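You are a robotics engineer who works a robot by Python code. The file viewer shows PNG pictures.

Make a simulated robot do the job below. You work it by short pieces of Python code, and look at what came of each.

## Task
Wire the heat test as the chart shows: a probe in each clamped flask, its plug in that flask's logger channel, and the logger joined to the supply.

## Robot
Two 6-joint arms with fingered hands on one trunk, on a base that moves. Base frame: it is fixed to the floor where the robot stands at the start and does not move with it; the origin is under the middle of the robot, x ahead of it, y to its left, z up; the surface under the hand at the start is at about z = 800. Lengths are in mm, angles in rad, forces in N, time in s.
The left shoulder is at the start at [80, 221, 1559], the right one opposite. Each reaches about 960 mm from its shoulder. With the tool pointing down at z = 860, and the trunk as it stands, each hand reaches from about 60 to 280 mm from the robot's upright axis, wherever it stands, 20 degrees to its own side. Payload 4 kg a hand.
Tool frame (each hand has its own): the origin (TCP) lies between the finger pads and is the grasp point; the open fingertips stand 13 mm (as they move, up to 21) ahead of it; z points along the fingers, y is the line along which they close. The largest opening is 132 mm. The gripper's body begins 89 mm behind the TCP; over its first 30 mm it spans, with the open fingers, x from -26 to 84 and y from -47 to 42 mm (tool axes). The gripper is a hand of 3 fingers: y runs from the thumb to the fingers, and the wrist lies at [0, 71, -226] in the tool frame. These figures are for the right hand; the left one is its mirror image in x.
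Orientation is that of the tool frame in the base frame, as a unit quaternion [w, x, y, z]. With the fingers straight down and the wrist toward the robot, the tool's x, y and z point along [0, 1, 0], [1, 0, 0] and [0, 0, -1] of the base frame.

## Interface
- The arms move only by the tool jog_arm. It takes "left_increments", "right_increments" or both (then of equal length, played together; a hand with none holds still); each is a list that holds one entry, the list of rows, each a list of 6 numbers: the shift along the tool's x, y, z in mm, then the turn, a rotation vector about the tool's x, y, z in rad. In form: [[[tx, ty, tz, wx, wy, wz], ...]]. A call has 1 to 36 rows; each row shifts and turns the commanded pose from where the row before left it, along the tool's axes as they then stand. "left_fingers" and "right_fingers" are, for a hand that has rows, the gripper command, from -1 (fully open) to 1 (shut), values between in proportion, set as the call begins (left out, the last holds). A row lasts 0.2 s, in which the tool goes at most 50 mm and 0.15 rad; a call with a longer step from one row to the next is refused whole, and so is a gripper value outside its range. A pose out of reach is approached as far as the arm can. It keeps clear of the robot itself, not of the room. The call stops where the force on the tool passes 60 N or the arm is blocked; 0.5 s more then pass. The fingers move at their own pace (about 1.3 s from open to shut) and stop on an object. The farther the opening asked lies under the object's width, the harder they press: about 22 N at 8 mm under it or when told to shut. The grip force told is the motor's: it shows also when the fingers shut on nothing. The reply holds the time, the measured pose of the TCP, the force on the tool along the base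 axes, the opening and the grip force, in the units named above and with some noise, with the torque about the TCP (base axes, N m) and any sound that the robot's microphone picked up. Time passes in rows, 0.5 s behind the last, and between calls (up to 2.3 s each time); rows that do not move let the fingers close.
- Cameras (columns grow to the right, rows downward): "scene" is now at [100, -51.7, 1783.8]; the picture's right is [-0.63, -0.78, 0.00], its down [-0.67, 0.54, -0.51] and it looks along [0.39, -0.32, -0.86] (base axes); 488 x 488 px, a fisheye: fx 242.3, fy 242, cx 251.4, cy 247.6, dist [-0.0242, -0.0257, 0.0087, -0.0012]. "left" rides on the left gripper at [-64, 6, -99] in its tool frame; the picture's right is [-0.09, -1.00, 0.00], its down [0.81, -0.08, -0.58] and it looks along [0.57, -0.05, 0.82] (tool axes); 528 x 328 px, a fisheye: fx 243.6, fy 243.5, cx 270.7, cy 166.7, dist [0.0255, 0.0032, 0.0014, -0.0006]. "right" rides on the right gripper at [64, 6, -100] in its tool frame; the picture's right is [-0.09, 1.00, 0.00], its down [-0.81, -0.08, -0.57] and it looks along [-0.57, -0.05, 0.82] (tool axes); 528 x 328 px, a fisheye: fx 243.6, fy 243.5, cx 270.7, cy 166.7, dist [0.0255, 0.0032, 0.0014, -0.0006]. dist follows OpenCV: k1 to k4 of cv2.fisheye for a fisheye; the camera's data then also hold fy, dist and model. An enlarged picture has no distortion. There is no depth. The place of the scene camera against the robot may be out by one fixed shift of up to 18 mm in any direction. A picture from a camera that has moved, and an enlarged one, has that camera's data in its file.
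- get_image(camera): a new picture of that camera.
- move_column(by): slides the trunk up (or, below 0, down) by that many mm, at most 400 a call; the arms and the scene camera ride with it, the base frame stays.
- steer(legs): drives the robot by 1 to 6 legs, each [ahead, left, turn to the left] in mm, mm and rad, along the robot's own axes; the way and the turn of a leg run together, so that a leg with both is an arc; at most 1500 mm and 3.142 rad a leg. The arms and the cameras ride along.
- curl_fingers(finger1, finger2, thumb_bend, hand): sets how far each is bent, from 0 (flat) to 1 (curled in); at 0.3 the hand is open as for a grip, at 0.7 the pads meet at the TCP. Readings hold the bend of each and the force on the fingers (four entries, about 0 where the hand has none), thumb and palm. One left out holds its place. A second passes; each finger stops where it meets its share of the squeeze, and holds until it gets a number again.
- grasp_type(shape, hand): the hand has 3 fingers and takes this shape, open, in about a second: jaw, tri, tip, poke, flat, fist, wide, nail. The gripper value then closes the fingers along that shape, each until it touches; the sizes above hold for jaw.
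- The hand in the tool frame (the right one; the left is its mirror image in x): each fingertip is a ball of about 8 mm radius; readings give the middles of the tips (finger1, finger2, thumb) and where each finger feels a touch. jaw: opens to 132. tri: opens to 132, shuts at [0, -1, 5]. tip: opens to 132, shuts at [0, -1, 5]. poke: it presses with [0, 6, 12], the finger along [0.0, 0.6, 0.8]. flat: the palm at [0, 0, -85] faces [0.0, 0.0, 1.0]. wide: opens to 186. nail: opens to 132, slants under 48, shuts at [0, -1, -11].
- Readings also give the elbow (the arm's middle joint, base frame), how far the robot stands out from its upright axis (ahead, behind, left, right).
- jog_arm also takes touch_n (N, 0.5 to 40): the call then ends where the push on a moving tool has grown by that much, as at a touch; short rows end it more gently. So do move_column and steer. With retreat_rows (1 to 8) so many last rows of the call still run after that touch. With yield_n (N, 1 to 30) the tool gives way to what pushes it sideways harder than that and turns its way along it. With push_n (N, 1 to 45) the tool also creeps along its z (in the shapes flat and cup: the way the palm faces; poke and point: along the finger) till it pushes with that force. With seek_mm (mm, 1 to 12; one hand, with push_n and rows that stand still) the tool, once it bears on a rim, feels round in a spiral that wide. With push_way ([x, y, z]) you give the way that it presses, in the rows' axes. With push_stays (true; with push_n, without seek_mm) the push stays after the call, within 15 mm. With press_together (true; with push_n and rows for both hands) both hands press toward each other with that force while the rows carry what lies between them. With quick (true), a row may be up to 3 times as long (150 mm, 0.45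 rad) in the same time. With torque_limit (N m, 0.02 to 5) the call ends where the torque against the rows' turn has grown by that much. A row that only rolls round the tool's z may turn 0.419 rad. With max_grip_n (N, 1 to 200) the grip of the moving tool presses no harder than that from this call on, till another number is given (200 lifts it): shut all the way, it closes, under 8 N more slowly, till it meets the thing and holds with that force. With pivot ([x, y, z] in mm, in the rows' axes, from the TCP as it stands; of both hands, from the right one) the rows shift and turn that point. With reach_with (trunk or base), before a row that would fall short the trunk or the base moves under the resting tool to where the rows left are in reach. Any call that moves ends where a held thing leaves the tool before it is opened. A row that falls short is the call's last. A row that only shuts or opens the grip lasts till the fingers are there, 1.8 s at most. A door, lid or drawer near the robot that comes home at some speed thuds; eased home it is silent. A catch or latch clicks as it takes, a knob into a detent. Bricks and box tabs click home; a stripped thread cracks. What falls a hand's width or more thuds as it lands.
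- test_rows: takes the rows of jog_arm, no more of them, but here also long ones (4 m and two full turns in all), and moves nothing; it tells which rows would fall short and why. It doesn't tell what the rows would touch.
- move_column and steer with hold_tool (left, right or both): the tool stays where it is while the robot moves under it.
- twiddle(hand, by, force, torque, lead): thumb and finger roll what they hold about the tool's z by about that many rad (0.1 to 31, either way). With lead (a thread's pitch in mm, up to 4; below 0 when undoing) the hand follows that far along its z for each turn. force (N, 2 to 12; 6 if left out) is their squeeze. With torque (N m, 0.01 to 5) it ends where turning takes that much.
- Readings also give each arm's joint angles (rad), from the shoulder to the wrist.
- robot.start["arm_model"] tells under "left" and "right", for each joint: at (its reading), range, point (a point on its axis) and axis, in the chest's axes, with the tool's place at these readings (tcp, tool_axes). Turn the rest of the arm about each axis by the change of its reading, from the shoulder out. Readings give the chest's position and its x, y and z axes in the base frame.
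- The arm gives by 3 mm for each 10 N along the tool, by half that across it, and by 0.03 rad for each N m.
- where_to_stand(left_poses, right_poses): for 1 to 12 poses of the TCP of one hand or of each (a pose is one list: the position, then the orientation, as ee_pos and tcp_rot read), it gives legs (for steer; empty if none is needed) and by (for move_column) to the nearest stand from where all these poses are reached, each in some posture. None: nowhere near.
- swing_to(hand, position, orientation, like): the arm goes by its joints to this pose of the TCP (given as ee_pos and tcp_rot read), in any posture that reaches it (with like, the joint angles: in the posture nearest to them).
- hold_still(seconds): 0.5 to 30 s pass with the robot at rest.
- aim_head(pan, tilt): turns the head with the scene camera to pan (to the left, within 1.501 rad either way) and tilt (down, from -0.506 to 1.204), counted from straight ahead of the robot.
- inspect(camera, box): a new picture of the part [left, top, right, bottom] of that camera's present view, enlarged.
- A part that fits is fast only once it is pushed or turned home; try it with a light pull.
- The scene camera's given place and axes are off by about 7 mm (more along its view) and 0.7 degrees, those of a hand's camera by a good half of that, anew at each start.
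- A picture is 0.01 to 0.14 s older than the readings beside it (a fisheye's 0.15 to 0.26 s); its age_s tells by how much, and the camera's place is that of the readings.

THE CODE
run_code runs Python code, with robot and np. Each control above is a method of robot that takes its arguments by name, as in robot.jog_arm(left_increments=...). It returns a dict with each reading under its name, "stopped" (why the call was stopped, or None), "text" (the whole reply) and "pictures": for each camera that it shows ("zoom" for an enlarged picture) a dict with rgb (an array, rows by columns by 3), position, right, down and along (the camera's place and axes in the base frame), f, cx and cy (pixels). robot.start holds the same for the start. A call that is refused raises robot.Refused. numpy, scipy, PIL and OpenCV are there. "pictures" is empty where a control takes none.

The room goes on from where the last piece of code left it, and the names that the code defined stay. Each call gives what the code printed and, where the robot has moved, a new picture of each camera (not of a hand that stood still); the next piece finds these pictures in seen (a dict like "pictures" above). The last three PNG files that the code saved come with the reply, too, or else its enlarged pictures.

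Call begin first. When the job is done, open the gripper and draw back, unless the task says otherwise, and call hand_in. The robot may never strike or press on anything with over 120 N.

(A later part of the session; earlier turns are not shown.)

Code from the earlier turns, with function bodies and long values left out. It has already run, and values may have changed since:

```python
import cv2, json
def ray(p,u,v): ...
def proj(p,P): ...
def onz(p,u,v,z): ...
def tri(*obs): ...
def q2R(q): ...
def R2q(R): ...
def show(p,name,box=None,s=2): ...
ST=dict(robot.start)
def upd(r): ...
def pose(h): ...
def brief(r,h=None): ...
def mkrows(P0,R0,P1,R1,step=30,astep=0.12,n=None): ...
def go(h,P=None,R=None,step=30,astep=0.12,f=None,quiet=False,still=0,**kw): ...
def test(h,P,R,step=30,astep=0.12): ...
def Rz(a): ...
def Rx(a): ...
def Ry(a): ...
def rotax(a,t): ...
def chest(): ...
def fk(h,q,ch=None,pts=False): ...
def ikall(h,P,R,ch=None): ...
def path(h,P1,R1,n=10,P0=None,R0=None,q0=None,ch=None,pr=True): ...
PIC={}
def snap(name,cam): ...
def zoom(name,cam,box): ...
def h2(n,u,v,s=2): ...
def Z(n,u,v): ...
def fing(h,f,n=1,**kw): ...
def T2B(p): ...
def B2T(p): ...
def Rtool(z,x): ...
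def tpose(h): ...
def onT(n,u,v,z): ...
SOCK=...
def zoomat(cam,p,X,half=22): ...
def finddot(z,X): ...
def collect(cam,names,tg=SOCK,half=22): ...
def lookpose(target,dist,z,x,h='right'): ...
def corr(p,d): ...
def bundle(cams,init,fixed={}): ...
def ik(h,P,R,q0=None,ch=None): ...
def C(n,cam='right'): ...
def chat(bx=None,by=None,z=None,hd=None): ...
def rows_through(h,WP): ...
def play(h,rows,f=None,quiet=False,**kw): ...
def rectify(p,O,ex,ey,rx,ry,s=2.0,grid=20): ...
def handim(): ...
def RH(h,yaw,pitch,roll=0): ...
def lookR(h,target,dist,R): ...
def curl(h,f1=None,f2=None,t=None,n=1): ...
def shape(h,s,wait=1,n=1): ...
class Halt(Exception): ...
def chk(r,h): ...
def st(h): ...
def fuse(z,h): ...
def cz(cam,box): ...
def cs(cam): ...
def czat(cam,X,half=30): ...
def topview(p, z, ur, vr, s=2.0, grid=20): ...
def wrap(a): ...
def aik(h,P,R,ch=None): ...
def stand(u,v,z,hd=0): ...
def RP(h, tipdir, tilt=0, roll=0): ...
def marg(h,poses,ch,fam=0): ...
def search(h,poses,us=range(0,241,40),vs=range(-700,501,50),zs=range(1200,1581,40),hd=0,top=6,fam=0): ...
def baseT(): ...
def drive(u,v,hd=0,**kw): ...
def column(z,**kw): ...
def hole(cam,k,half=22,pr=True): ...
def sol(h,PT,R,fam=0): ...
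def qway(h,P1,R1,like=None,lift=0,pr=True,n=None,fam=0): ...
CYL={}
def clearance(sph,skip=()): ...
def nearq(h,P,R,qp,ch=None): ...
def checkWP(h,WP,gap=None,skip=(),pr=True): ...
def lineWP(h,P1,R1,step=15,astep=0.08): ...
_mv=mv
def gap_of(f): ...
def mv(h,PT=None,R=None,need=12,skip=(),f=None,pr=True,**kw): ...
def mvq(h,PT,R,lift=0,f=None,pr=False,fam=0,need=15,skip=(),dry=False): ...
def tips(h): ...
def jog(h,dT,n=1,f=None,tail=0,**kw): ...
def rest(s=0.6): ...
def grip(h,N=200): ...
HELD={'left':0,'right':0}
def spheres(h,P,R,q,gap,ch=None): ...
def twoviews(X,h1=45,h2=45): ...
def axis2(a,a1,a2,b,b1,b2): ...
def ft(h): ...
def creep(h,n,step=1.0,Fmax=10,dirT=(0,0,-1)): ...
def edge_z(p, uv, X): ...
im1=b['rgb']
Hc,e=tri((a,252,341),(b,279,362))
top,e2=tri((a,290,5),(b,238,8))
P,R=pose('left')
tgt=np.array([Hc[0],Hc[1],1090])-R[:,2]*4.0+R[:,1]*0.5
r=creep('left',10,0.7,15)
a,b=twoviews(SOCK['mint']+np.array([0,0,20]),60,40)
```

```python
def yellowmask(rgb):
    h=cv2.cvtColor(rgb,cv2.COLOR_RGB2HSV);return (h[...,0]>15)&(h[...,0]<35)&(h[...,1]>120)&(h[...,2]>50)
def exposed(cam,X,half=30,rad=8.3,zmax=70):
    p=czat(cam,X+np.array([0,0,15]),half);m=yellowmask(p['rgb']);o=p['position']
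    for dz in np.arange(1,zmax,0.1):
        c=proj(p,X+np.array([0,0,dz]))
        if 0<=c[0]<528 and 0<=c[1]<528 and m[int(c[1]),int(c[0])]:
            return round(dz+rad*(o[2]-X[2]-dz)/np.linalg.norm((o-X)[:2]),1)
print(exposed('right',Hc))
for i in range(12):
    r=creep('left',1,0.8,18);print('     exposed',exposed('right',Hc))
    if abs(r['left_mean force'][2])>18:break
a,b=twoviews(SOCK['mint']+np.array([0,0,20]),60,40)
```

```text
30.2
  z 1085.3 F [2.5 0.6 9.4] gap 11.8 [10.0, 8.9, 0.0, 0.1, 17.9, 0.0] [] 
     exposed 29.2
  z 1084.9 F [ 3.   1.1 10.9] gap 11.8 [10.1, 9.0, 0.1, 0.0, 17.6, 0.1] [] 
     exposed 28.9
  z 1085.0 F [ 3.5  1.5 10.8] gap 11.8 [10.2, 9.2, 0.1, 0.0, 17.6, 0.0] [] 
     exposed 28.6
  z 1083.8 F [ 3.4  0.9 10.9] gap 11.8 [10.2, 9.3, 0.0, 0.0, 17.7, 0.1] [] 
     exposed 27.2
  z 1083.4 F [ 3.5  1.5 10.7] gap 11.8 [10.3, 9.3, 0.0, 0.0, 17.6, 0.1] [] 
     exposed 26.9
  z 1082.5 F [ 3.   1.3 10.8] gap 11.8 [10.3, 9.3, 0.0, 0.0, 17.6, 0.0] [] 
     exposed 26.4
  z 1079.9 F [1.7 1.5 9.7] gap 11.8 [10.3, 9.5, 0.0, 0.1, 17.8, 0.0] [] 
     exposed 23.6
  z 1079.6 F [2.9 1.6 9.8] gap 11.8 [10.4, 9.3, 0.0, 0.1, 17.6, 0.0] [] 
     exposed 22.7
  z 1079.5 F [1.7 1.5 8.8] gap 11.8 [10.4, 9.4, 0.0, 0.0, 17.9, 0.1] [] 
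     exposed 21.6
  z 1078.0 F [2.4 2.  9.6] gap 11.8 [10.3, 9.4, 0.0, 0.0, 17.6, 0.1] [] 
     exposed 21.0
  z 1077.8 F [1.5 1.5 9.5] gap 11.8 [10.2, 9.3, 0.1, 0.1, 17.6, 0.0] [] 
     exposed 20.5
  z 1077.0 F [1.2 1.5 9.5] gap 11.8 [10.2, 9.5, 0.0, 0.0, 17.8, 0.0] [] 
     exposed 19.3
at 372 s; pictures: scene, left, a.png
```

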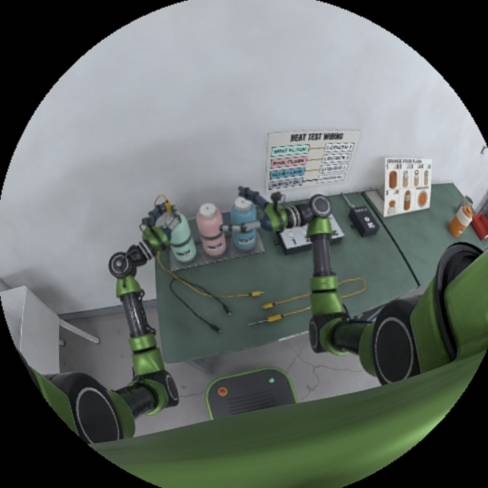

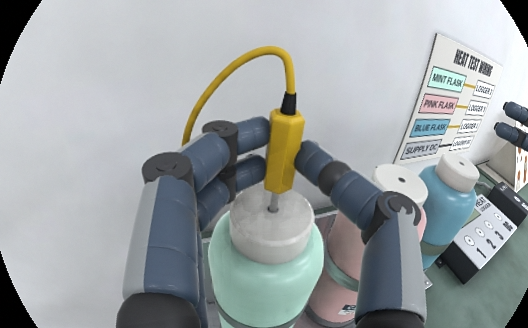

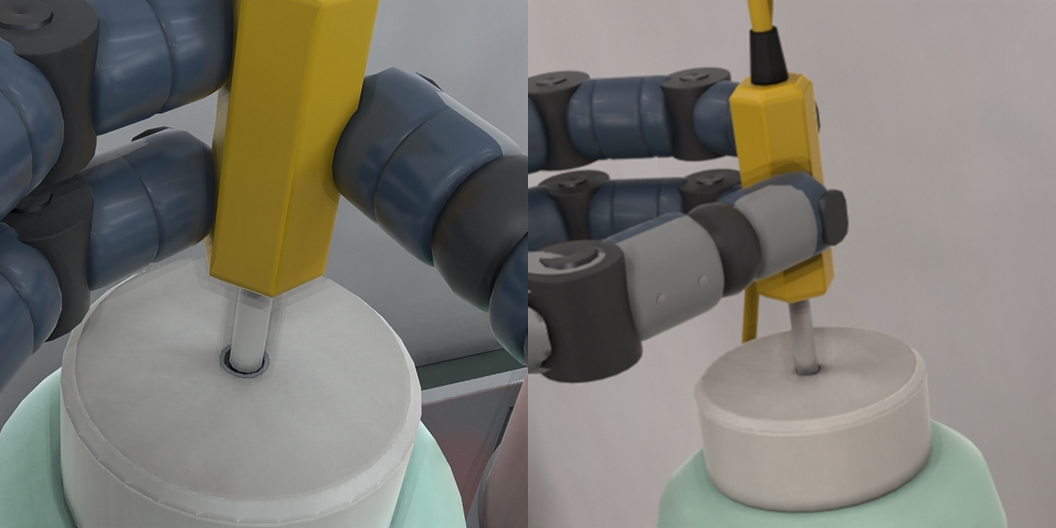

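```python
for i in range(14):
    e=exposed('right',Hc)
    r=creep('left',1,2.0 if (e or 0)>7 else 1.0,18);print('     exposed',exposed('right',Hc))
    if abs(r['left_mean force'][2])>15:break
print(r.get('left_touch'))
a,b=twoviews(SOCK['mint']+np.array([0,0,20]),60,30)
```

```text
z 1074.6 F [0.7 0.4 8.7] gap 11.8 [10.1, 9.3, 0.0, 0.0, 18.6, 0.1] [] 
     exposed 17.3
  z 1073.3 F [1.1 1.  8.7] gap 11.6 [10.1, 9.6, 0.0, 0.1, 18.1, 0.0] [] 
     exposed 15.8
  z 1071.2 F [1.6 0.8 8.9] gap 11.6 [10.2, 9.4, 0.1, 0.0, 17.8, 0.0] [] 
     exposed 14.1
  z 1068.9 F [2.1 1.4 9.1] gap 11.6 [10.3, 9.5, 0.1, 0.0, 17.6, 0.0] [] 
     exposed 11.6
  z 1067.9 F [1.4 1.9 8.7] gap 11.6 [10.3, 9.6, 0.0, 0.0, 17.7, 0.0] [] 
     exposed 10.0
  z 1065.2 F [1.4 1.9 8.8] gap 11.6 [10.0, 9.7, 0.1, 0.0, 17.8, 0.1] [] 
     exposed 7.8
  z 1063.5 F [2.3 1.8 9.3] gap 11.6 [10.4, 9.5, 0.0, 0.0, 17.6, 0.1] [] 
     exposed 6.1
  z 1062.4 F [2.9 1.7 9.5] gap 11.6 [10.3, 9.4, 0.0, 0.0, 17.5, 0.0] [] 
     exposed 5.4
  z 1060.8 F [ 3.   0.9 10. ] gap 11.6 [10.3, 9.2, 0.0, 0.1, 17.5, 0.0] [] 
     exposed 4.7
  z 1060.3 F [ 3.9  2.5 10.1] gap 11.5 [10.5, 9.6, 0.1, 0.1, 17.7, 0.0] [] 
     exposed 4.7
  z 1058.9 F [3.4 1.8 9.6] gap 11.5 [10.4, 9.5, 0.0, 0.0, 17.8, 0.0] [] 
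     exposed 4.7
  z 1059.3 F [ 2.9  1.4 10.1] gap 11.5 [10.3, 9.4, 0.1, 0.0, 17.8, 0.0] [] 
     exposed 4.7
  z 1057.4 F [ 3.4  2.3 10.2] gap 11.5 [10.5, 9.8, 0.0, 0.0, 17.3, 0.0] ['heard: snap'] 
     exposed 4.7
  z 1057.3 F [ 3.3  1.6 11. ] gap 11.9 [11.1, 9.8, 0.0, 0.1, 18.6, 0.1] [] 
     exposed 4.7
[[-12.0, 5.8, 5.4], [12.5, 6.3, 5.9], [-0.5, -10.5, 2.6]]
at 382 s; pictures: scene, left, a.png
```

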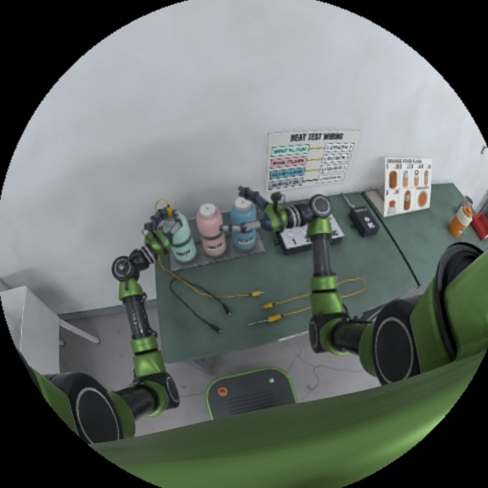

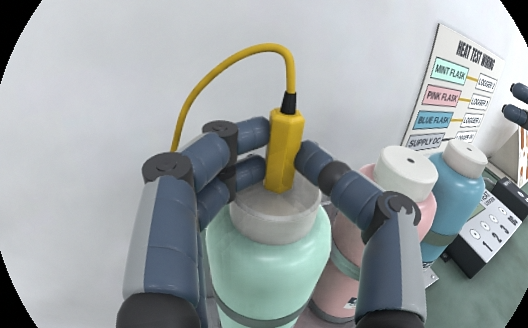

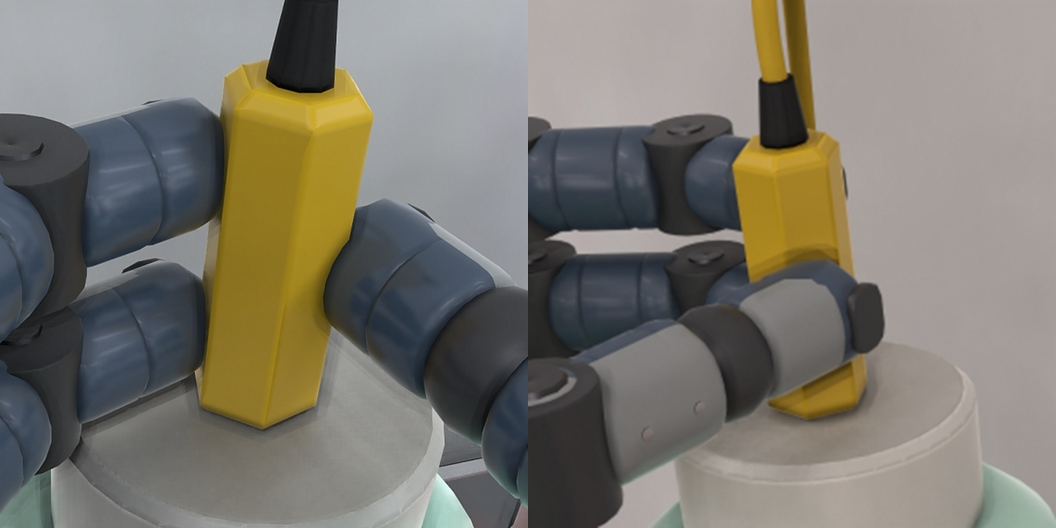

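```python
r=creep('left',2,0.7,14)
print('pull')
for i in range(14):
    r=creep('left',1,0.8,30,(0,0,1))
    if r['left_mean force'][2]<-3.5:break
b1=czat('right',Hc+np.array([0,0,15]),30)
r=jog('left',[0,0,-1.5],1);r=fing('left',0.35,n=2);P,R=pose('left');r=jog('left',B2T(-R[:,2]*60),4);rest()
a,b=twoviews(SOCK['mint']+np.array([0,0,20]),50,30);show(np.hstack([a['rgb'],b1['rgb'],b['rgb']]),'a.png',s=1)
```

```text
z 1057.2 F [ 2.1  1.6 12.3] gap 11.9 [11.2, 9.8, 0.1, 0.0, 19.1, 0.1] [] 
  z 1057.1 F [ 2.4  1.3 13.2] gap 11.9 [11.1, 9.8, 0.1, 0.0, 19.0, 0.0] [] 
pull
  z 1057.2 F [ 2.4  1.3 12. ] gap 11.9 [11.1, 9.6, 0.1, 0.0, 19.0, 0.0] [] 
  z 1057.4 F [2.8 1.  9.2] gap 11.9 [11.2, 9.7, 0.0, 0.0, 19.0, 0.0] [] 
  z 1057.4 F [2.9 1.1 9.7] gap 11.9 [11.0, 9.8, 0.0, 0.0, 19.0, 0.1] [] 
  z 1057.5 F [0.8 1.4 7.6] gap 12.0 [11.3, 9.8, 0.0, 0.1, 19.3, 0.0] [] 
  z 1057.5 F [0.7 1.7 7.3] gap 12.0 [11.3, 9.8, 0.0, 0.1, 19.1, 0.0] [] 
  z 1057.6 F [2.5 1.6 5.2] gap 12.0 [11.3, 9.6, 0.1, 0.0, 19.1, 0.0] [] 
  z 1057.6 F [3.  1.6 5.3] gap 12.0 [11.3, 9.7, 0.0, 0.0, 19.1, 0.0] [] 
  z 1057.7 F [2.7 0.8 3. ] gap 12.0 [11.3, 9.7, 0.0, 0.0, 19.2, 0.0] [] 
  z 1057.9 F [2.4 1.2 1.1] gap 12.0 [11.3, 9.6, 0.1, 0.0, 19.0, 0.0] [] 
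  z 1058.2 F [ 2.9  2.6 -0. ] gap 12.0 [11.7, 10.1, 0.0, 0.0, 18.7, 0.0] [] 
  z 1058.2 F [ 2.9  1.6 -0. ] gap 12.0 [11.4, 9.8, 0.1, 0.0, 19.0, 0.1] [] 
  z 1058.3 F [ 2.8  1.6 -0.3] gap 12.0 [11.2, 9.7, 0.0, 0.0, 19.2, 0.0] [] 
  z 1058.4 F [ 2.9  1.5 -0.6] gap 12.0 [11.4, 9.5, 0.1, 0.1, 19.3, 0.1] [] 
  z 1058.4 F [ 2.7  0.5 -0. ] gap 12.0 [11.4, 9.6, 0.0, 0.1, 19.2, 0.0] []
at 397 s; pictures: scene, left, a.png
```

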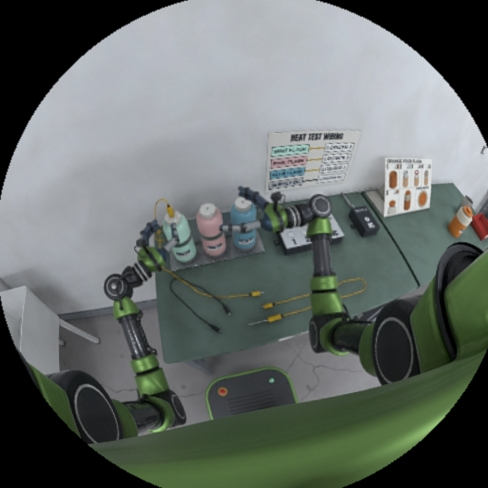

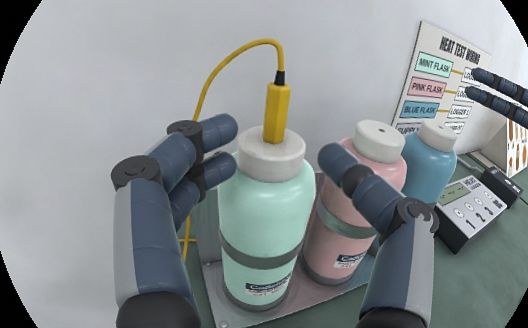

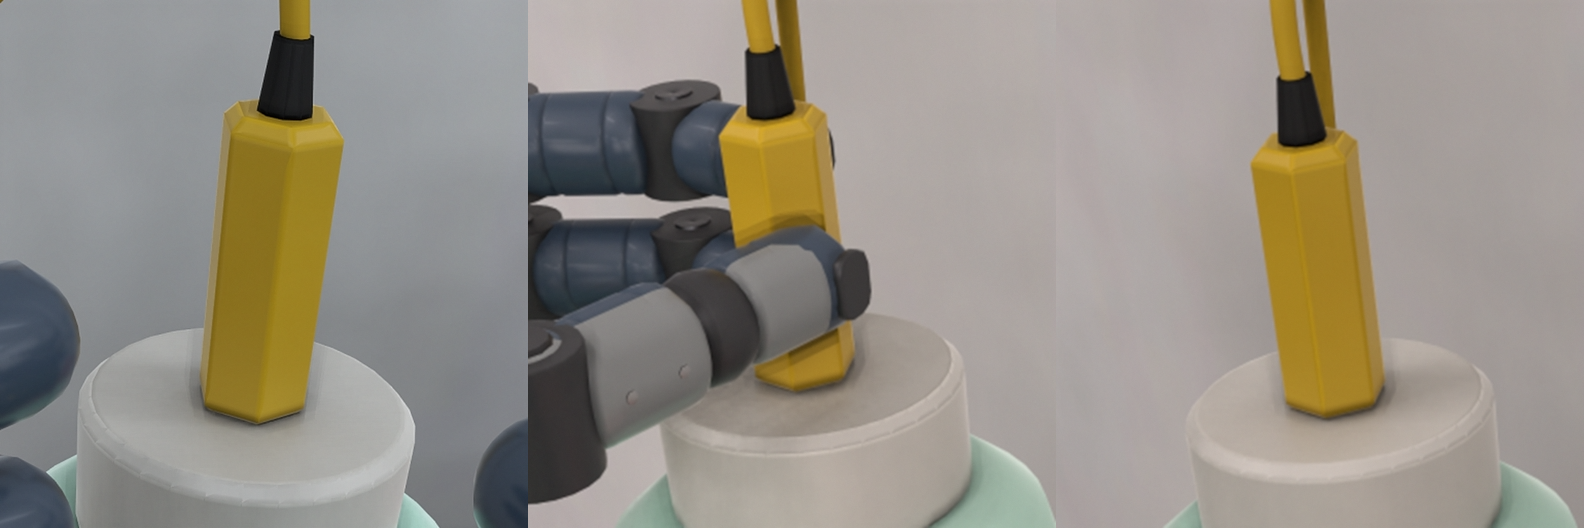

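```python
CYL['probeM']=(783,116,12,1140)
mv('left',[660,170,1100],need=5);mv('left',[650,230,1180],RH('left',-25,5))
mv('right',[600,-200,1130],RH('right',30,10))
pickA=[([447,-150,800],RP('right',90)),([447,-150,950],RP('right',90))]
print(search('right',pickA,us=range(-80,161,40),vs=range(-300,201,50),zs=range(1300,1581,40)))
for u,v,z in[(106,0,1360),(106,0,1450),(106,-100,1450),(40,-100,1400),(40,-100,1360),(106,-150,1400),(106,-150,1360)]:
    ch=stand(u,v,z);print(u,v,z,round(marg('right',pickA,ch),2),[round(marg('right',[([783,-5,1060],RH('right',y,0)),([783,-5,1160],RH('right',y,0))],ch,1),2) for y in(0,15,30)])
```

```text
clear (44.6, 'tip', 'mintcap', 0) jointmargin 0.23 jump 0.04
left T [ 660.1  170.  1100.3] F [ 0.5 -0.6 -0.4] gap 43.3 grip 0.1 J [0.319, -0.178, 0.0, 2.201, -1.662, 1.391, -2.684] ch 1360.3 t 398.1
clear (115.3, 'tip', 'probeM', 0) jointmargin 0.29 jump 0.06
left T [ 649.3  230.7 1178.3] F [-0.7 -0.4  0.2] gap 43.3 grip 0.1 J [0.538, 0.051, 0.0, 2.288, -1.543, 1.689, -2.318] ch 1360.3 t 399.4
clear (54.4, 'tip', 'bluecap', 0) jointmargin 0.15 jump 0.06
right T [ 599.6 -201.2 1130.1] F [-0.3 -0.4  0.2] gap 130.5 grip 0.1 J [0.548, -0.087, 0.0, 2.34, 1.595, -1.817, 0.784] ch 1360.3 t 401.2
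[(0.77, 120, -200, 1580), (0.74, 40, -250, 1540), (0.73, 80, -200, 1540), (0.72, 40, -200, 1540), (0.71, 160, -200, 1580), (0.71, 120, -150, 1580)]
106 0 1360 -0.01 [np.float64(0.26), np.float64(0.31), np.float64(0.18)]
106 0 1450 0.2 [np.float64(0.04), np.float64(-0.06), np.float64(-0.1)]
106 -100 1450 0.31 [np.float64(0.02), np.float64(-0.07), np.float64(-0.12)]
40 -100 1400 0.33 [np.float64(0.12), np.float64(0.07), np.float64(-0.04)]
40 -100 1360 0.26 [np.float64(0.1), np.float64(0.27), np.float64(0.1)]
106 -150 1400 0.28 [np.float64(-0.21), np.float64(0.23), np.float64(0.06)]
106 -150 1360 0.21 [np.float64(-0.22), np.float64(0.39), np.float64(0.21)]
at 401 s; pictures: scene, right, left
```

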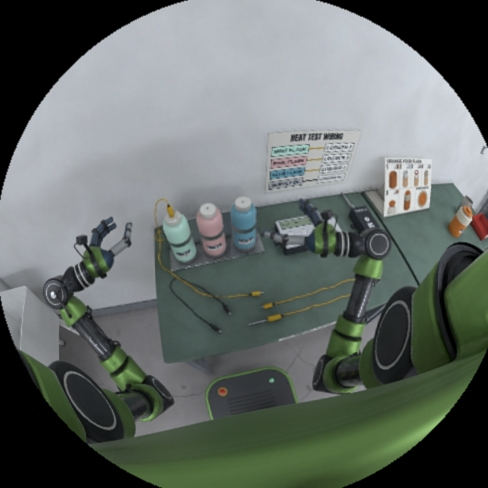

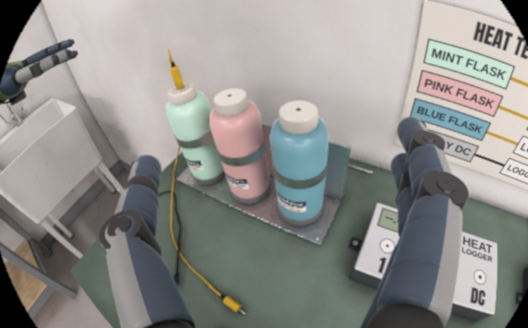

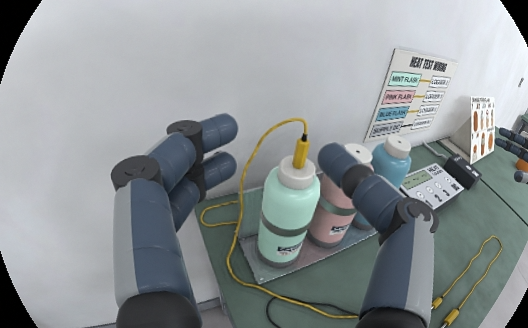

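```python
column(1490);drive(90,-130);st('left');st('right')
r=fing('right',0.2)
mvq('right',[460,-150,960],RP('right',90),pr=True)
rest()
def look(h,XT,half=90,z=807,ur=50,vr=90,s=5,name='a.png'):
    p=czat(h,T2B(XT),half);PIC['last']=p
    u0,v0=round(XT[0]/10)*10,round(XT[1]/10)*10
    im=topview(p,z,(u0-ur,u0+ur),(v0-vr,v0+vr),s=s,grid=10);show(im,name,s=1);return p
p=look('right',[470,-130,807],80)
```

```text
chest [110.4, -19.1, 1489.8] None
base [  90.6 -131.9    0.3] None
left T [ 633.   102.4 1309.3] F [-0.2 -0.1 -0.8] gap 43.3 grip 0.0 J [0.536, 0.052, 0.0, 2.283, -1.545, 1.688, -2.321] ch 1490.7 t 405.5
right T [ 584.2 -330.4 1260.3] F [ 0.4  0.6 -1.2] gap 130.5 grip 0.1 J [0.548, -0.089, 0.0, 2.34, 1.597, -1.815, 0.782] ch 1490.7 t 405.5
q1 [-0.742 -0.209  0.     2.091 -0.46  -1.355 -2.42 ] margin 0.47
   4 tcp [ 609. -294. 1243.] wrist [ 449. -462. 1287.] z [ 0.86  0.5  -0.09] cam [-0.1   0.34  0.93]
   8 tcp [ 617. -246. 1220.] wrist [ 464. -418. 1273.] z [ 0.82  0.58 -0.02] cam [-0.38  0.56  0.74]
   12 tcp [ 608. -191. 1190.] wrist [ 472. -372. 1260.] z [ 0.7   0.72 -0.03] cam [-0.64  0.64  0.41]
   16 tcp [ 581. -140. 1147.] wrist [ 472. -325. 1246.] z [ 0.51  0.85 -0.13] cam [-0.86  0.52  0.03]
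   20 tcp [ 542. -104. 1094.] wrist [ 464. -279. 1232.] z [ 0.27  0.9  -0.33] cam [-0.93  0.17 -0.31]
   24 tcp [ 501.  -92. 1037.] wrist [ 449. -235. 1218.] z [ 0.05  0.8  -0.6 ] cam [-0.82 -0.31 -0.48]
   28 tcp [ 471. -108.  988.] wrist [ 426. -194. 1204.] z [-0.07  0.51 -0.86] cam [-0.51 -0.75 -0.41]
   32 tcp [ 459. -141.  962.] wrist [ 397. -158. 1189.] z [-0.04  0.11 -0.99] cam [-0.1  -0.99 -0.1 ]
   33 tcp [ 460. -150.  960.] wrist [ 389. -150. 1186.] z [ 0.  0. -1.] cam [ 0. -1.  0.]
clear (147.0, 'tip', 'table', 32) jointmargin 0.21 jump 0.1
right T [ 460.7 -151.4  958.5] F [-0.3  0.6 -0.1] gap 53.1 grip 0.0 J [-0.749, -0.22, 0.0, 2.101, -0.466, -1.354, -2.416] ch 1491.1 t 417.4
at 418 s; pictures: scene, right, left, a.png
```

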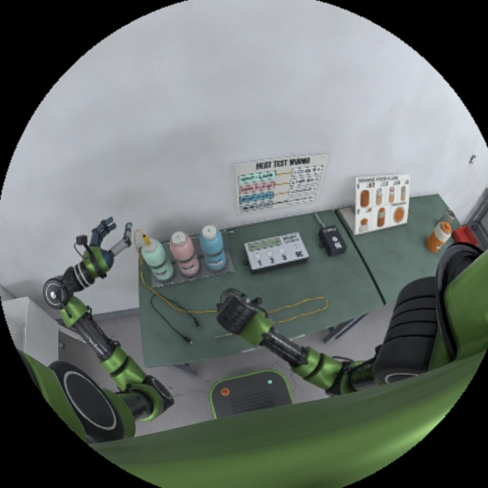

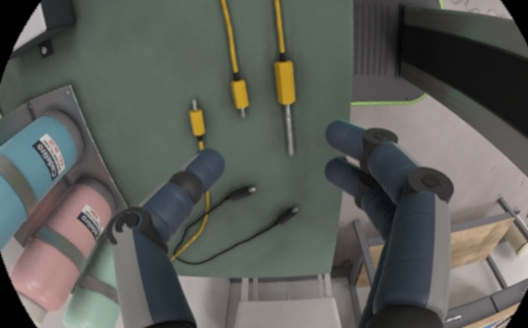

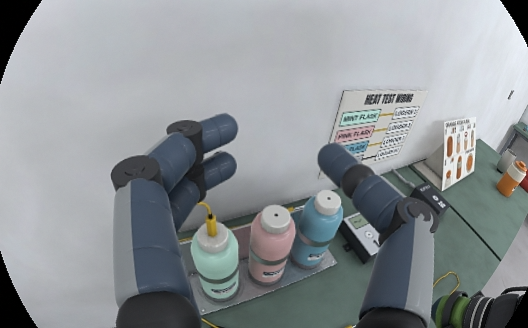

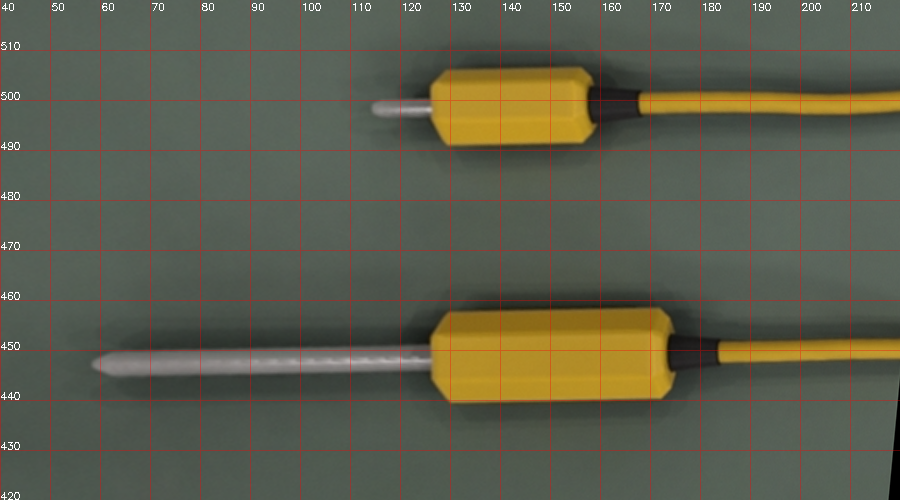

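```python
def down_touch(h,mm,n,touch=2.0):
    r=jog(h,[0,0,-mm],n,touch_n=touch);print('touch' if r['stopped'] else 'NO TOUCH',end=' ');st(h);return r
def pick_jaw(h,u,v,tipdir,gap=31,z0=832):
    mv(h,[u,v,z0],RP(h,tipdir),f=1-gap/66,need=3);rest(0.5)
    down_touch(h,z0-806,13);r=grip(h,200);print(r.get(h+'_touch'))
def pick_nail(h,u,v,tipdir,gap=28,N=8,z0=818,press=3):
    if ST[h+'_shape']!='nail':upd(robot.grasp_type(shape='nail',hand=h))
    fing(h,1-gap/66);mv(h,[u,v,z0],RP(h,tipdir),need=3,step=20);rest(0.5)
    down_touch(h,z0-792,13)
    upd(robot.jog_arm(**{h+'_increments':[[[0.0]*6]*4]},push_n=press));st(h)
    r=upd(robot.jog_arm(**{h+'_increments':[[[0.0]*6]*8],h+'_fingers':1.0},max_grip_n=5,push_n=press));st(h);print(r[h+'_fingertips'],r[h+'_finger forces'],r.get(h+'_touch'))
    r=jog(h,[0,0,8],2);r=grip(h,N);print(r.get(h+'_touch'))
pick_jaw('right',449,-155,91)
r=jog('right',[0,0,6],2);r=jog('right',[-8,48,0],5);down_touch('right',10,10,1.5)
r=fing('right',0.53,n=2);r=jog('right',[0,0,75],4)
upd(robot.grasp_type(shape='nail',hand='right'));r=fing('right',0.56);rest()
p=look('right',[455,-90,807],95)
```

```text
clear (19.0, 'tip', 'table', 8) jointmargin 0.51 jump 0.05
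right T [ 449.4 -155.5  832.1] F [-0.   0.6  0. ] gap 31.4 grip 0.0 J [-0.763, -0.253, 0.0, 1.759, -0.539, -1.03, -2.22] ch 1491.1 t 419.6
touch right T [ 447.5 -155.4  815.1] F [0.9 0.9 2.3] gap 30.6 grip 0.1 J [-0.766, -0.244, 0.0, 1.7, -0.559, -0.988, -2.185] ch 1491.1 t 422.9
gap 12.7 grip 5.1 [[12.4, 14.8, 4.9], [-12.4, 15.0, 4.9], [0.4, -14.7, 3.5]] [3.0, 3.0, 0.0, 0.0, 5.9, 0.0] F [-0.11, -0.21, 2.39]
[[12.3, 9.8, 8.2], [-11.4, 9.9, 7.4], [-0.9, -8.2, 6.1]]
touch right T [ 440.5 -107.9  814.8] F [ 0.5 -0.5  0. ] gap 12.7 grip 5.3 J [-0.894, -0.166, 0.0, 1.635, -0.604, -1.068, -2.07] ch 1491.0 t 429.6
at 436 s; pictures: scene, right, a.png
```

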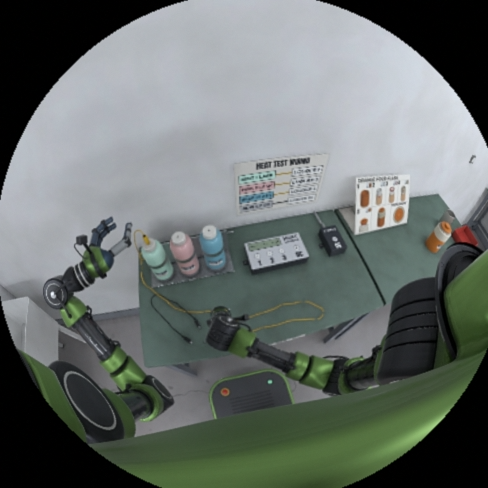

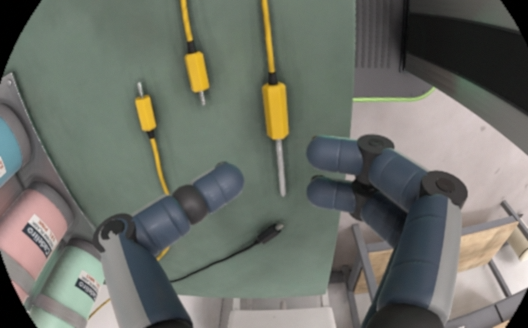

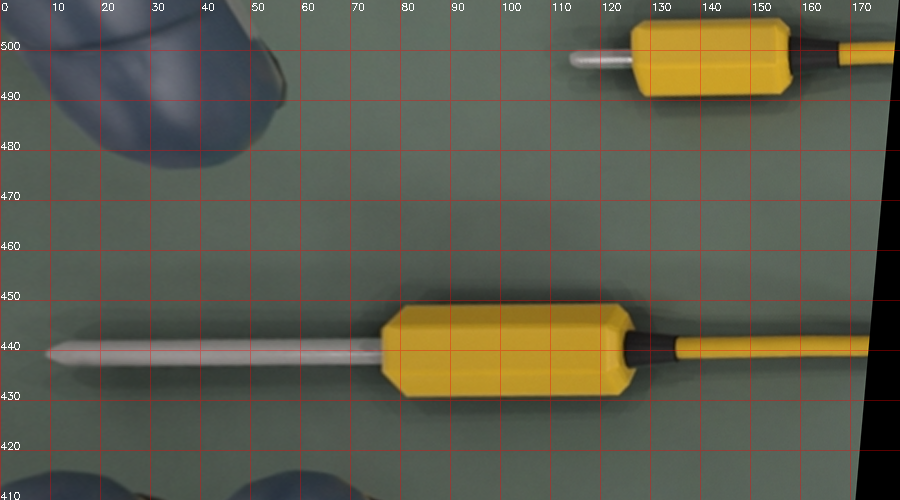

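```python
pick_nail('right',440.2,-104,90.4)
HELD['right']=98
_mv('right',[440,-104,850],step=8)
mv('right',[520,-170,1050],step=20)
print(ST['right_finger_gap'],ST.get('right_touch'))
for P,R in[([640,-120,1250],RH('right',15,0)),([620,-150,1280],RH('right',15,0))]:
    WP=qway('right',T2B(P),R,fam=1);c=checkWP('right',WP)
```

```text
clear (20.0, 'tip', 'table', 4) jointmargin 0.75 jump 0.05
right T [ 440.7 -100.9  816.4] F [-0.  -0.5 -0.7] gap 27.7 grip 0.1 J [-0.909, -0.157, 0.0, 1.628, -0.616, -1.073, -2.053] ch 1491.1 t 437.6
touch right T [ 440.3 -104.5  799.6] F [ 0.7 -0.2 -0.4] gap 28.6 grip 0.0 J [-0.901, -0.154, 0.0, 1.569, -0.632, -1.025, -2.021] ch 1491.0 t 440.9
right T [ 441.2 -105.2  798.5] F [ 0.  -0.7  3.8] gap 29.0 grip 0.0 J [-0.902, -0.154, 0.0, 1.566, -0.635, -1.021, -2.016] ch 1491.2 t 441.9
right T [ 441.  -105.1  798.5] F [0.5 0.6 1. ] gap 14.1 grip 5.2 J [-0.902, -0.154, 0.0, 1.567, -0.634, -1.023, -2.019] ch 1491.0 t 444.3
[[11.8, 14.8, -10.8], [-12.1, 14.9, -11.0], [-0.4, -15.7, -13.1]] [2.3, 2.4, 0.1, 0.0, 6.0, 0.0] [[13.0, 9.3, -9.7], [-12.3, 9.1, -10.2], [0.6, -10.4, -7.8]]
gap 13.8 grip 7.7 [[11.5, 13.4, -11.6], [-12.6, 14.4, -12.0], [0.0, -14.8, -13.7]] [3.6, 3.6, 0.1, 0.0, 6.3, 0.0] F [0.23, -0.21, -0.32]
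[[12.2, 8.2, -10.5], [-12.7, 7.5, -10.5], [-0.1, -8.9, -9.3]]
right T [ 440.7 -104.2  849.6] F [-0.4  0.7  0.3] gap 13.8 grip 8.3 J [-0.901, -0.178, 0.0, 1.744, -0.586, -1.145, -2.119] ch 1491.1 t 448.0
clear (64.2, 'tip', 'table', 0) jointmargin 0.32 jump 0.05
right T [ 517.5 -171.3 1049.3] F [ 0.9 -0.9 -0.1] gap 13.7 grip 8.4 J [-0.581, -0.051, 0.0, 2.218, -0.358, -1.548, -2.677] ch 1491.1 t 450.9
13.7 [[12.0, 7.9, -10.4], [-11.4, 7.5, -10.5], [-0.4, -9.5, -9.6]]
q1 [-0.363 -0.177  0.     2.257 -2.196  0.763 -2.355] margin 0.31
   3 tcp [ 588. -200. 1083.] wrist [ 446. -182. 1271.] z [ 0.33 -0.07 -0.94] cam [-0.06 -1.    0.05]
   6 tcp [ 640. -227. 1137.] wrist [ 446. -191. 1268.] z [ 0.61 -0.16 -0.77] cam [-0.1  -0.99  0.12]
   9 tcp [ 670. -242. 1202.] wrist [ 446. -200. 1265.] z [ 0.81 -0.23 -0.53] cam [-0.12 -0.97  0.23]
   12 tcp [ 680. -238. 1263.] wrist [ 446. -209. 1262.] z [ 0.93 -0.23 -0.27] cam [-0.12 -0.92  0.38]
   15 tcp [ 676. -216. 1308.] wrist [ 445. -218. 1259.] z [ 0.99 -0.17 -0.04] cam [-0.11 -0.82  0.57]
   18 tcp [ 665. -181. 1325.] wrist [ 444. -227. 1256.] z [ 0.99 -0.04  0.1 ] cam [-0.1  -0.65  0.76]
   21 tcp [ 653. -146. 1312.] wrist [ 443. -235. 1254.] z [0.98 0.11 0.13] cam [-0.08 -0.41  0.91]
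   24 tcp [ 643. -123. 1269.] wrist [ 441. -244. 1251.] z [0.97 0.23 0.05] cam [-0.03 -0.11  0.99]
   25 tcp [ 640. -120. 1250.] wrist [ 440. -247. 1250.] z [ 0.97  0.26 -0.  ] cam [0. 0. 1.]
clear (123.0, 'tkn', 'otherarm', 23) jointmargin -0.07 jump 0.1
q1 [-0.282 -0.216  0.     2.389 -2.186  0.872 -2.306] margin 0.18
   3 tcp [ 588. -201. 1087.] wrist [ 445. -186. 1275.] z [ 0.34 -0.05 -0.94] cam [-0.07 -1.    0.03]
   6 tcp [ 639. -231. 1146.] wrist [ 443. -199. 1275.] z [ 0.62 -0.14 -0.77] cam [-0.11 -0.99  0.08]
   9 tcp [ 666. -251. 1215.] wrist [ 441. -211. 1275.] z [ 0.83 -0.2  -0.53] cam [-0.12 -0.98  0.18]
   12 tcp [ 673. -253. 1282.] wrist [ 439. -224. 1276.] z [ 0.94 -0.22 -0.26] cam [-0.13 -0.94  0.32]
   15 tcp [ 665. -237. 1332.] wrist [ 436. -236. 1276.] z [ 0.99 -0.16 -0.02] cam [-0.13 -0.85  0.5 ]
   18 tcp [ 651. -207. 1357.] wrist [ 432. -247. 1277.] z [ 0.99 -0.04  0.13] cam [-0.12 -0.71  0.7 ]
   21 tcp [ 637. -175. 1351.] wrist [ 428. -259. 1278.] z [0.98 0.1  0.18] cam [-0.11 -0.49  0.87]
   24 tcp [ 626. -153. 1316.] wrist [ 424. -270. 1279.] z [0.97 0.22 0.1 ] cam [-0.06 -0.21  0.98]
   26 tcp [ 620. -150. 1280.] wrist [ 420. -277. 1280.] z [ 0.97  0.26 -0.  ] cam [0. 0. 1.]
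clear (145.6, 'tkn', 'otherarm', 24) jointmargin -0.06 jump 0.1
at 451 s; pictures: scene, right
```

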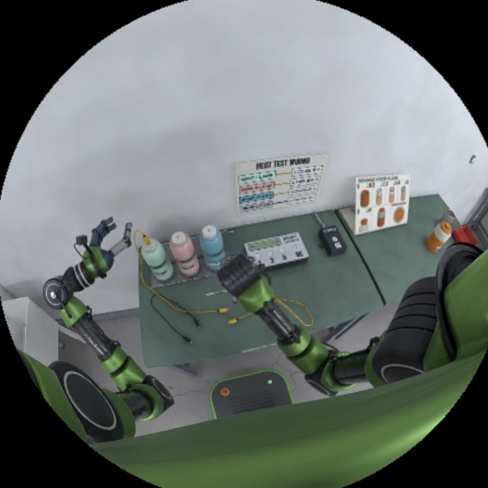

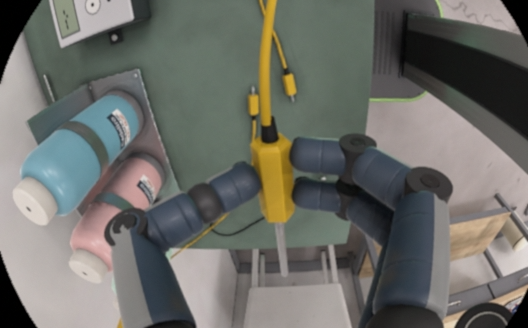

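```python
WP=qway('right',T2B([640,-120,1260]),RH('right',15,0),fam=1,pr=False);c=checkWP('right',WP);assert c[0]>40
r=play('right',rows_through('right',WP));chk(r,'right');print(r.get('right_touch'))
mv('left',[620,230,1300],f=-1)
column(1385);st('right');st('left')
for yaw in(-35,-45,-55):
    R=RH('left',yaw,0);P=T2B([783,-5,1120])-R[:,2]*230;print(yaw,B2T(P),aik('left',P,R));checkWP('left',lineWP('left',P,R))
print([aik('right',T2B([783,-5,z]),RH('right',15,0))[1] for z in(1057,1160)])
```

```text
clear (120.1, 'tkn', 'otherarm', 23) jointmargin -0.06 jump 0.1
right t 456.5 pos [611.6, -232.3, 1261.3] q [-0.029, 0.706, 0.028, 0.707] F [-0.7, 1.2, -0.2] M [0.0, 0.02, 0.01] gap 13.2 grip 8.5 J [-0.37, -0.173, 0.0, 2.292, -2.239, 0.773, -2.306]
   T [ 642.711 -122.231 1261.3  ]
[[11.7, 8.5, -9.4], [-10.5, 7.1, -9.8], [-1.0, -8.7, -10.3]]
clear (109.4, 'tip', 'otherarm', 0) jointmargin 0.1 jump 0.04
left T [ 621.4  229.9 1299.3] F [-0.9 -0.6  0.4] gap 132.1 grip 0.1 J [0.829, 0.206, 0.0, 2.051, -1.361, 1.915, -2.377] ch 1491.1 t 459.1
chest [71.5, -144.5, 1384.1] None
right T [ 642.8 -120.8 1154.5] F [0.1 0.8 0.2] gap 12.6 grip 8.2 J [-0.372, -0.169, 0.0, 2.292, -2.241, 0.775, -2.302] ch 1384.1 t 461.0
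left T [ 619.5  230.8 1192.7] F [ 0.2 -0.3 -1.1] gap 132.1 grip 0.0 J [0.831, 0.206, 0.0, 2.049, -1.36, 1.915, -2.377] ch 1384.1 t 461.0
-35 [ 594.595  126.923 1120.   ] [(array([ 0.668, -0.014,  0.   ,  2.024,  1.751, -1.939,  0.474]), np.float64(0.06767994530103483)), (array([ 0.668, -0.014,  0.   ,  2.024, -1.391,  1.939, -2.667]), np.float64(0.06767994530103483))]
clear (122.8, 'tip', 'otherarm', 8) jointmargin 0.07 jump 0.04
-45 [ 620.365  157.635 1120.   ] [(array([ 0.677,  0.19 ,  0.   ,  1.775,  1.822, -2.113,  0.467]), np.float64(-0.10540881125678947)), (array([ 0.677,  0.19 ,  0.   ,  1.775, -1.319,  2.113, -2.675]), np.float64(-0.10540881125678947))]
clear (119.9, 'tip', 'probeM', 6) jointmargin -0.11 jump 0.04
-55 [ 651.077  183.405 1120.   ] [(array([ 0.656,  0.399,  0.   ,  1.476,  1.839, -2.275,  0.405]), np.float64(-0.2681312789180734)), (array([ 0.656,  0.399,  0.   ,  1.476, -1.303,  2.275, -2.736]), np.float64(-0.2681312789180734))]
clear (106.0, 'tip', 'probeM', 6) jointmargin -0.27 jump 0.09
[(array([-0.484,  0.234,  0.   ,  1.528, -1.926,  0.508, -2.737]), np.float64(0.2645151937993506)), (array([-0.484,  0.295,  0.   ,  1.75 , -2.299,  0.657, -2.295]), np.float64(0.5574967483079531))]
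at 461 s; pictures: scene, right, left
```

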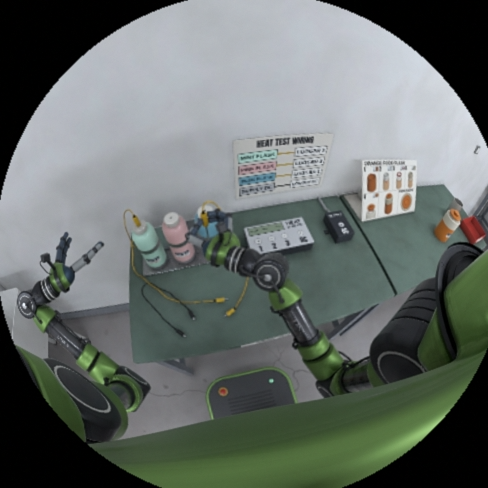

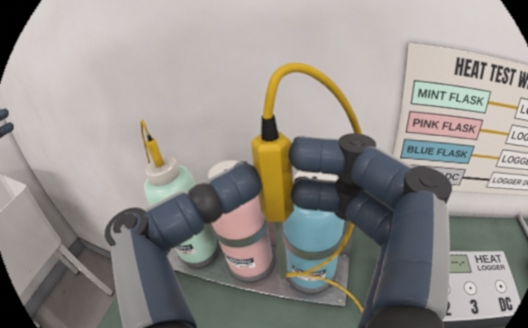

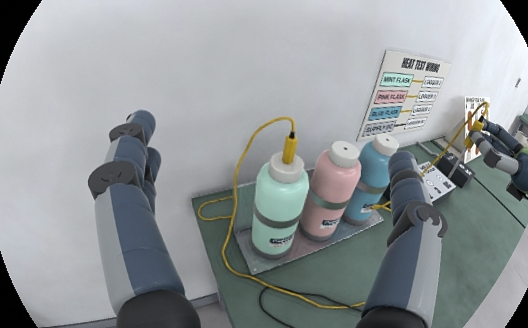

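```python
mv('left',[670,180,1110],RH('left',-22,0))
RR=RH('right',15,0)
mv('right',[700,-20,1158],RR,step=20)
mv('right',B2T(SOCK['pink']+RR[:,2]*7)+np.array([0,0,118]),RR,step=15,need=8)
rest()
a,b=twoviews(SOCK['pink']+np.array([0,0,45]),50,65)
```

```text
clear (117.2, 'tip', 'probeM', 7) jointmargin 0.12 jump 0.05
left T [ 669.1  179.3 1110.3] F [-0.3  0.   0. ] gap 132.1 grip 0.0 J [0.651, 0.066, 0.0, 1.904, -1.506, 1.723, -2.74] ch 1384.1 t 462.4
clear (66.8, 'held', 'pinkcap', 7) jointmargin 0.32 jump 0.04
right T [ 699.4  -18.9 1159.2] F [ 0.  -0.8 -0.6] gap 12.8 grip 7.5 J [-0.562, 0.087, 0.0, 2.026, -2.457, 0.658, -2.143] ch 1384.1 t 464.3
clear (19.3, 'held', 'pinkcap', 6) jointmargin 0.44 jump 0.05
right T [ 791.7   -3.1 1152.4] F [-0.2  0.1  0.6] gap 12.7 grip 8.4 J [-0.483, 0.298, 0.0, 1.726, -2.272, 0.642, -2.328] ch 1385.8 t 466.7
at 467 s; pictures: scene, right, left, a.png
```

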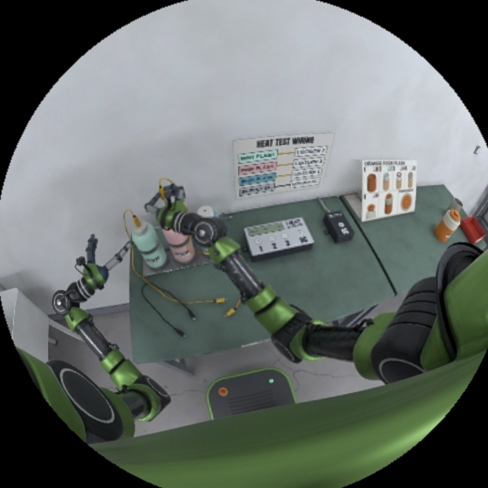

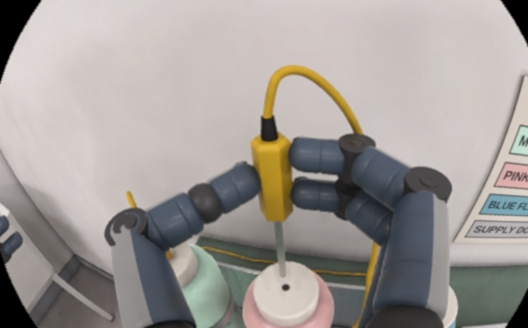

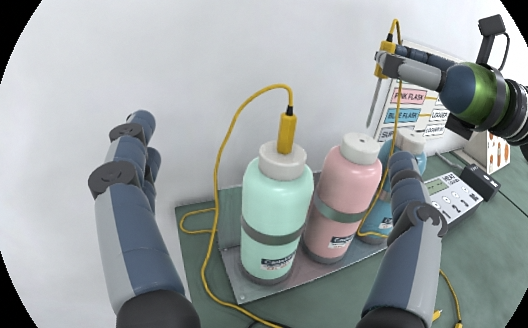

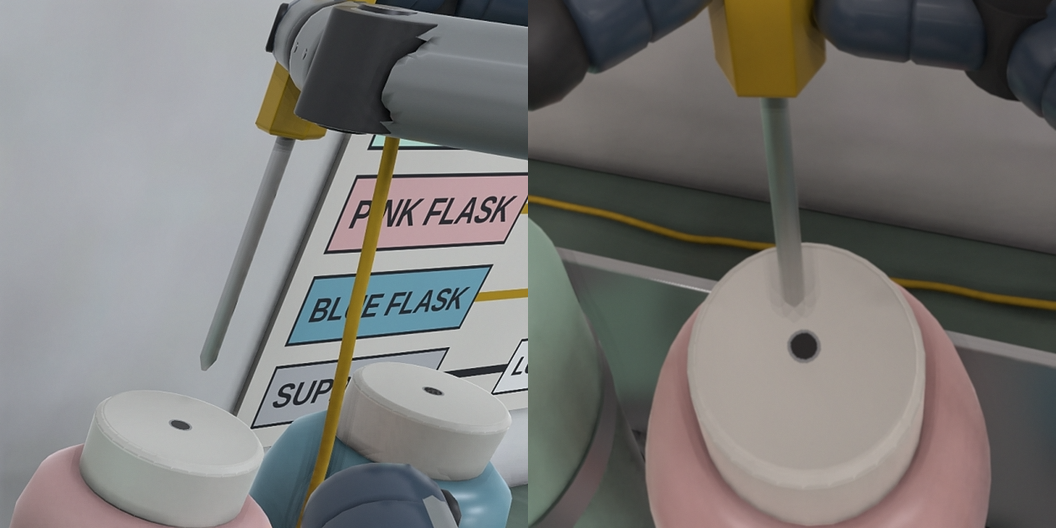

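```python
tip,e1=tri((a,204,371),(b,267,306));H,e2=tri((a,180,425),(b,276,345));d=axis2(a,(285,140),(208,358),b,(246,98),(265,290))
P,R=pose('right')
print('tip',B2T(tip),e1,'hole',B2T(H),e2,'axis',B2T(d),np.degrees(np.arccos(-d[2])));print('tip in tool',R.T@(tip-P),'axis in tool',R.T@d)
dT=B2T(H-tip);r=jog('right',[dT[0],dT[1],dT[2]+4],4);rest();st('right')
a,b=twoviews(SOCK['pink']+np.array([0,0,8]),16,22)
```

```text
tip [ 781.491   -4.42  1056.18 ] [0.3, 0.3] hole [ 783.343   -4.751 1035.844] [0.15, 0.15] axis [-0.031  0.005 -1.   ] 1.7765860877962711
tip in tool [-96.307  -1.326 -10.376] axis in tool [-0.999 -0.011 -0.03 ]
right T [ 793.2   -4.  1136.1] F [-0.2 -0.  -1. ] gap 12.7 grip 7.9 J [-0.482, 0.286, 0.0, 1.695, -2.225, 0.616, -2.386] ch 1385.8 t 469.1
at 469 s; pictures: scene, right, a.png
```

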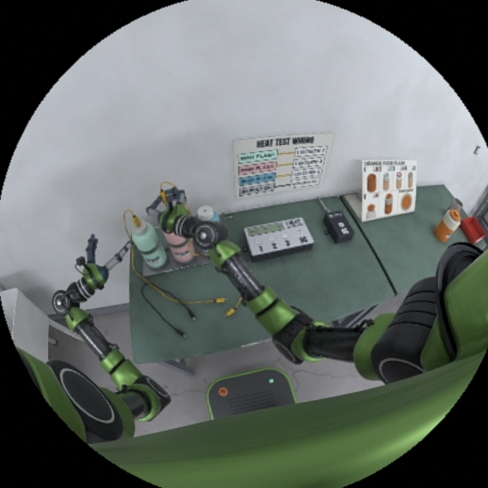

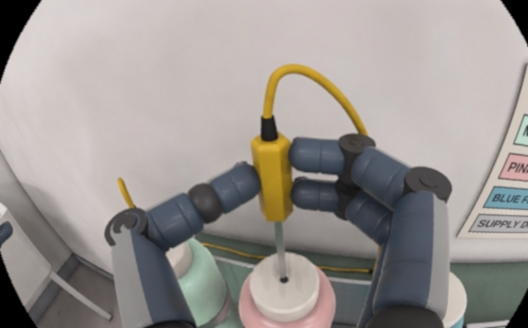

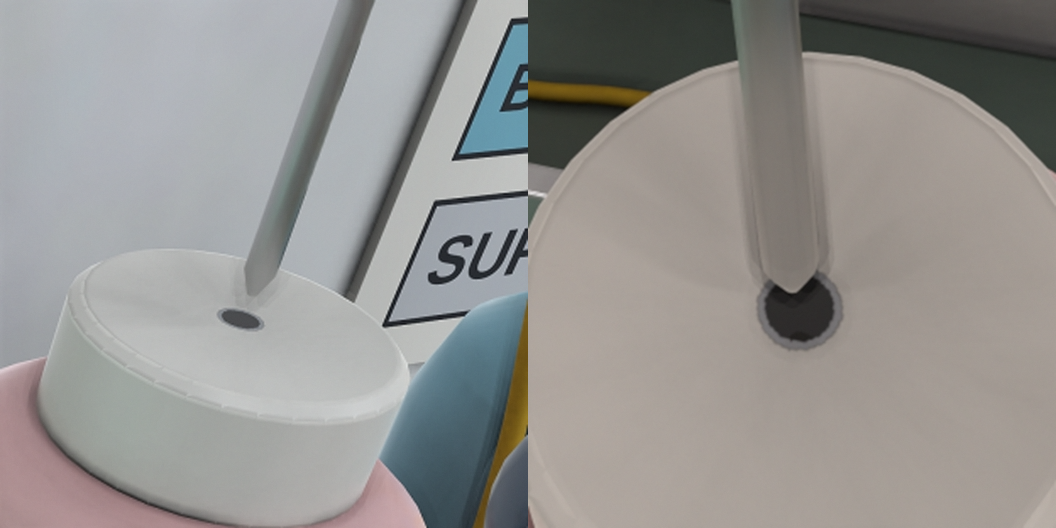

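```python
def straighten(h,d,piv):
    P,R=pose(h);w=np.cross(d,[0,0,-1.]);rv=R.T@w
    n=max(1,int(np.ceil(np.linalg.norm(rv)/0.05)))
    return upd(robot.jog_arm(**{h+'_increments':[[[0,0,0]+[float(x) for x in rv/n]]*n]},pivot=[float(x) for x in piv]))
piv=R.T@(tip-P);straighten('right',d,piv);rest()
a,b=twoviews(SOCK['pink']+np.array([0,0,8]),16,22)
r=jog('right',[0,0,-12],6,touch_n=2.5);ft('right');print(r['stopped'])
if not r['stopped']:
    r=jog('right',[0,0,-28],14,touch_n=4);ft('right');print(r['stopped'])
print(exposed('left',H))
a2=czat('left',H+np.array([0,0,25]),35);show(np.hstack([a['rgb'],b['rgb'],a2['rgb']]),'a.png',s=1)
```

```text
z 1123.4 Fmean [ 0.2 -0.  -0.2] gap 12.7 [2.9, 3.1, 0.0, 0.0, 5.6, 0.0]
None
  z 1100.5 Fmean [ 0.3  0.2 -3.2] gap 12.7 [3.0, 2.5, 0.0, 0.1, 5.9, 0.0]
stopped in row 14 (right hand): the force on the tool changed by as much as was asked; the commanded pose now lies on the row's line, as far along as the tool got
None
at 476 s; pictures: scene, right, a.png
```

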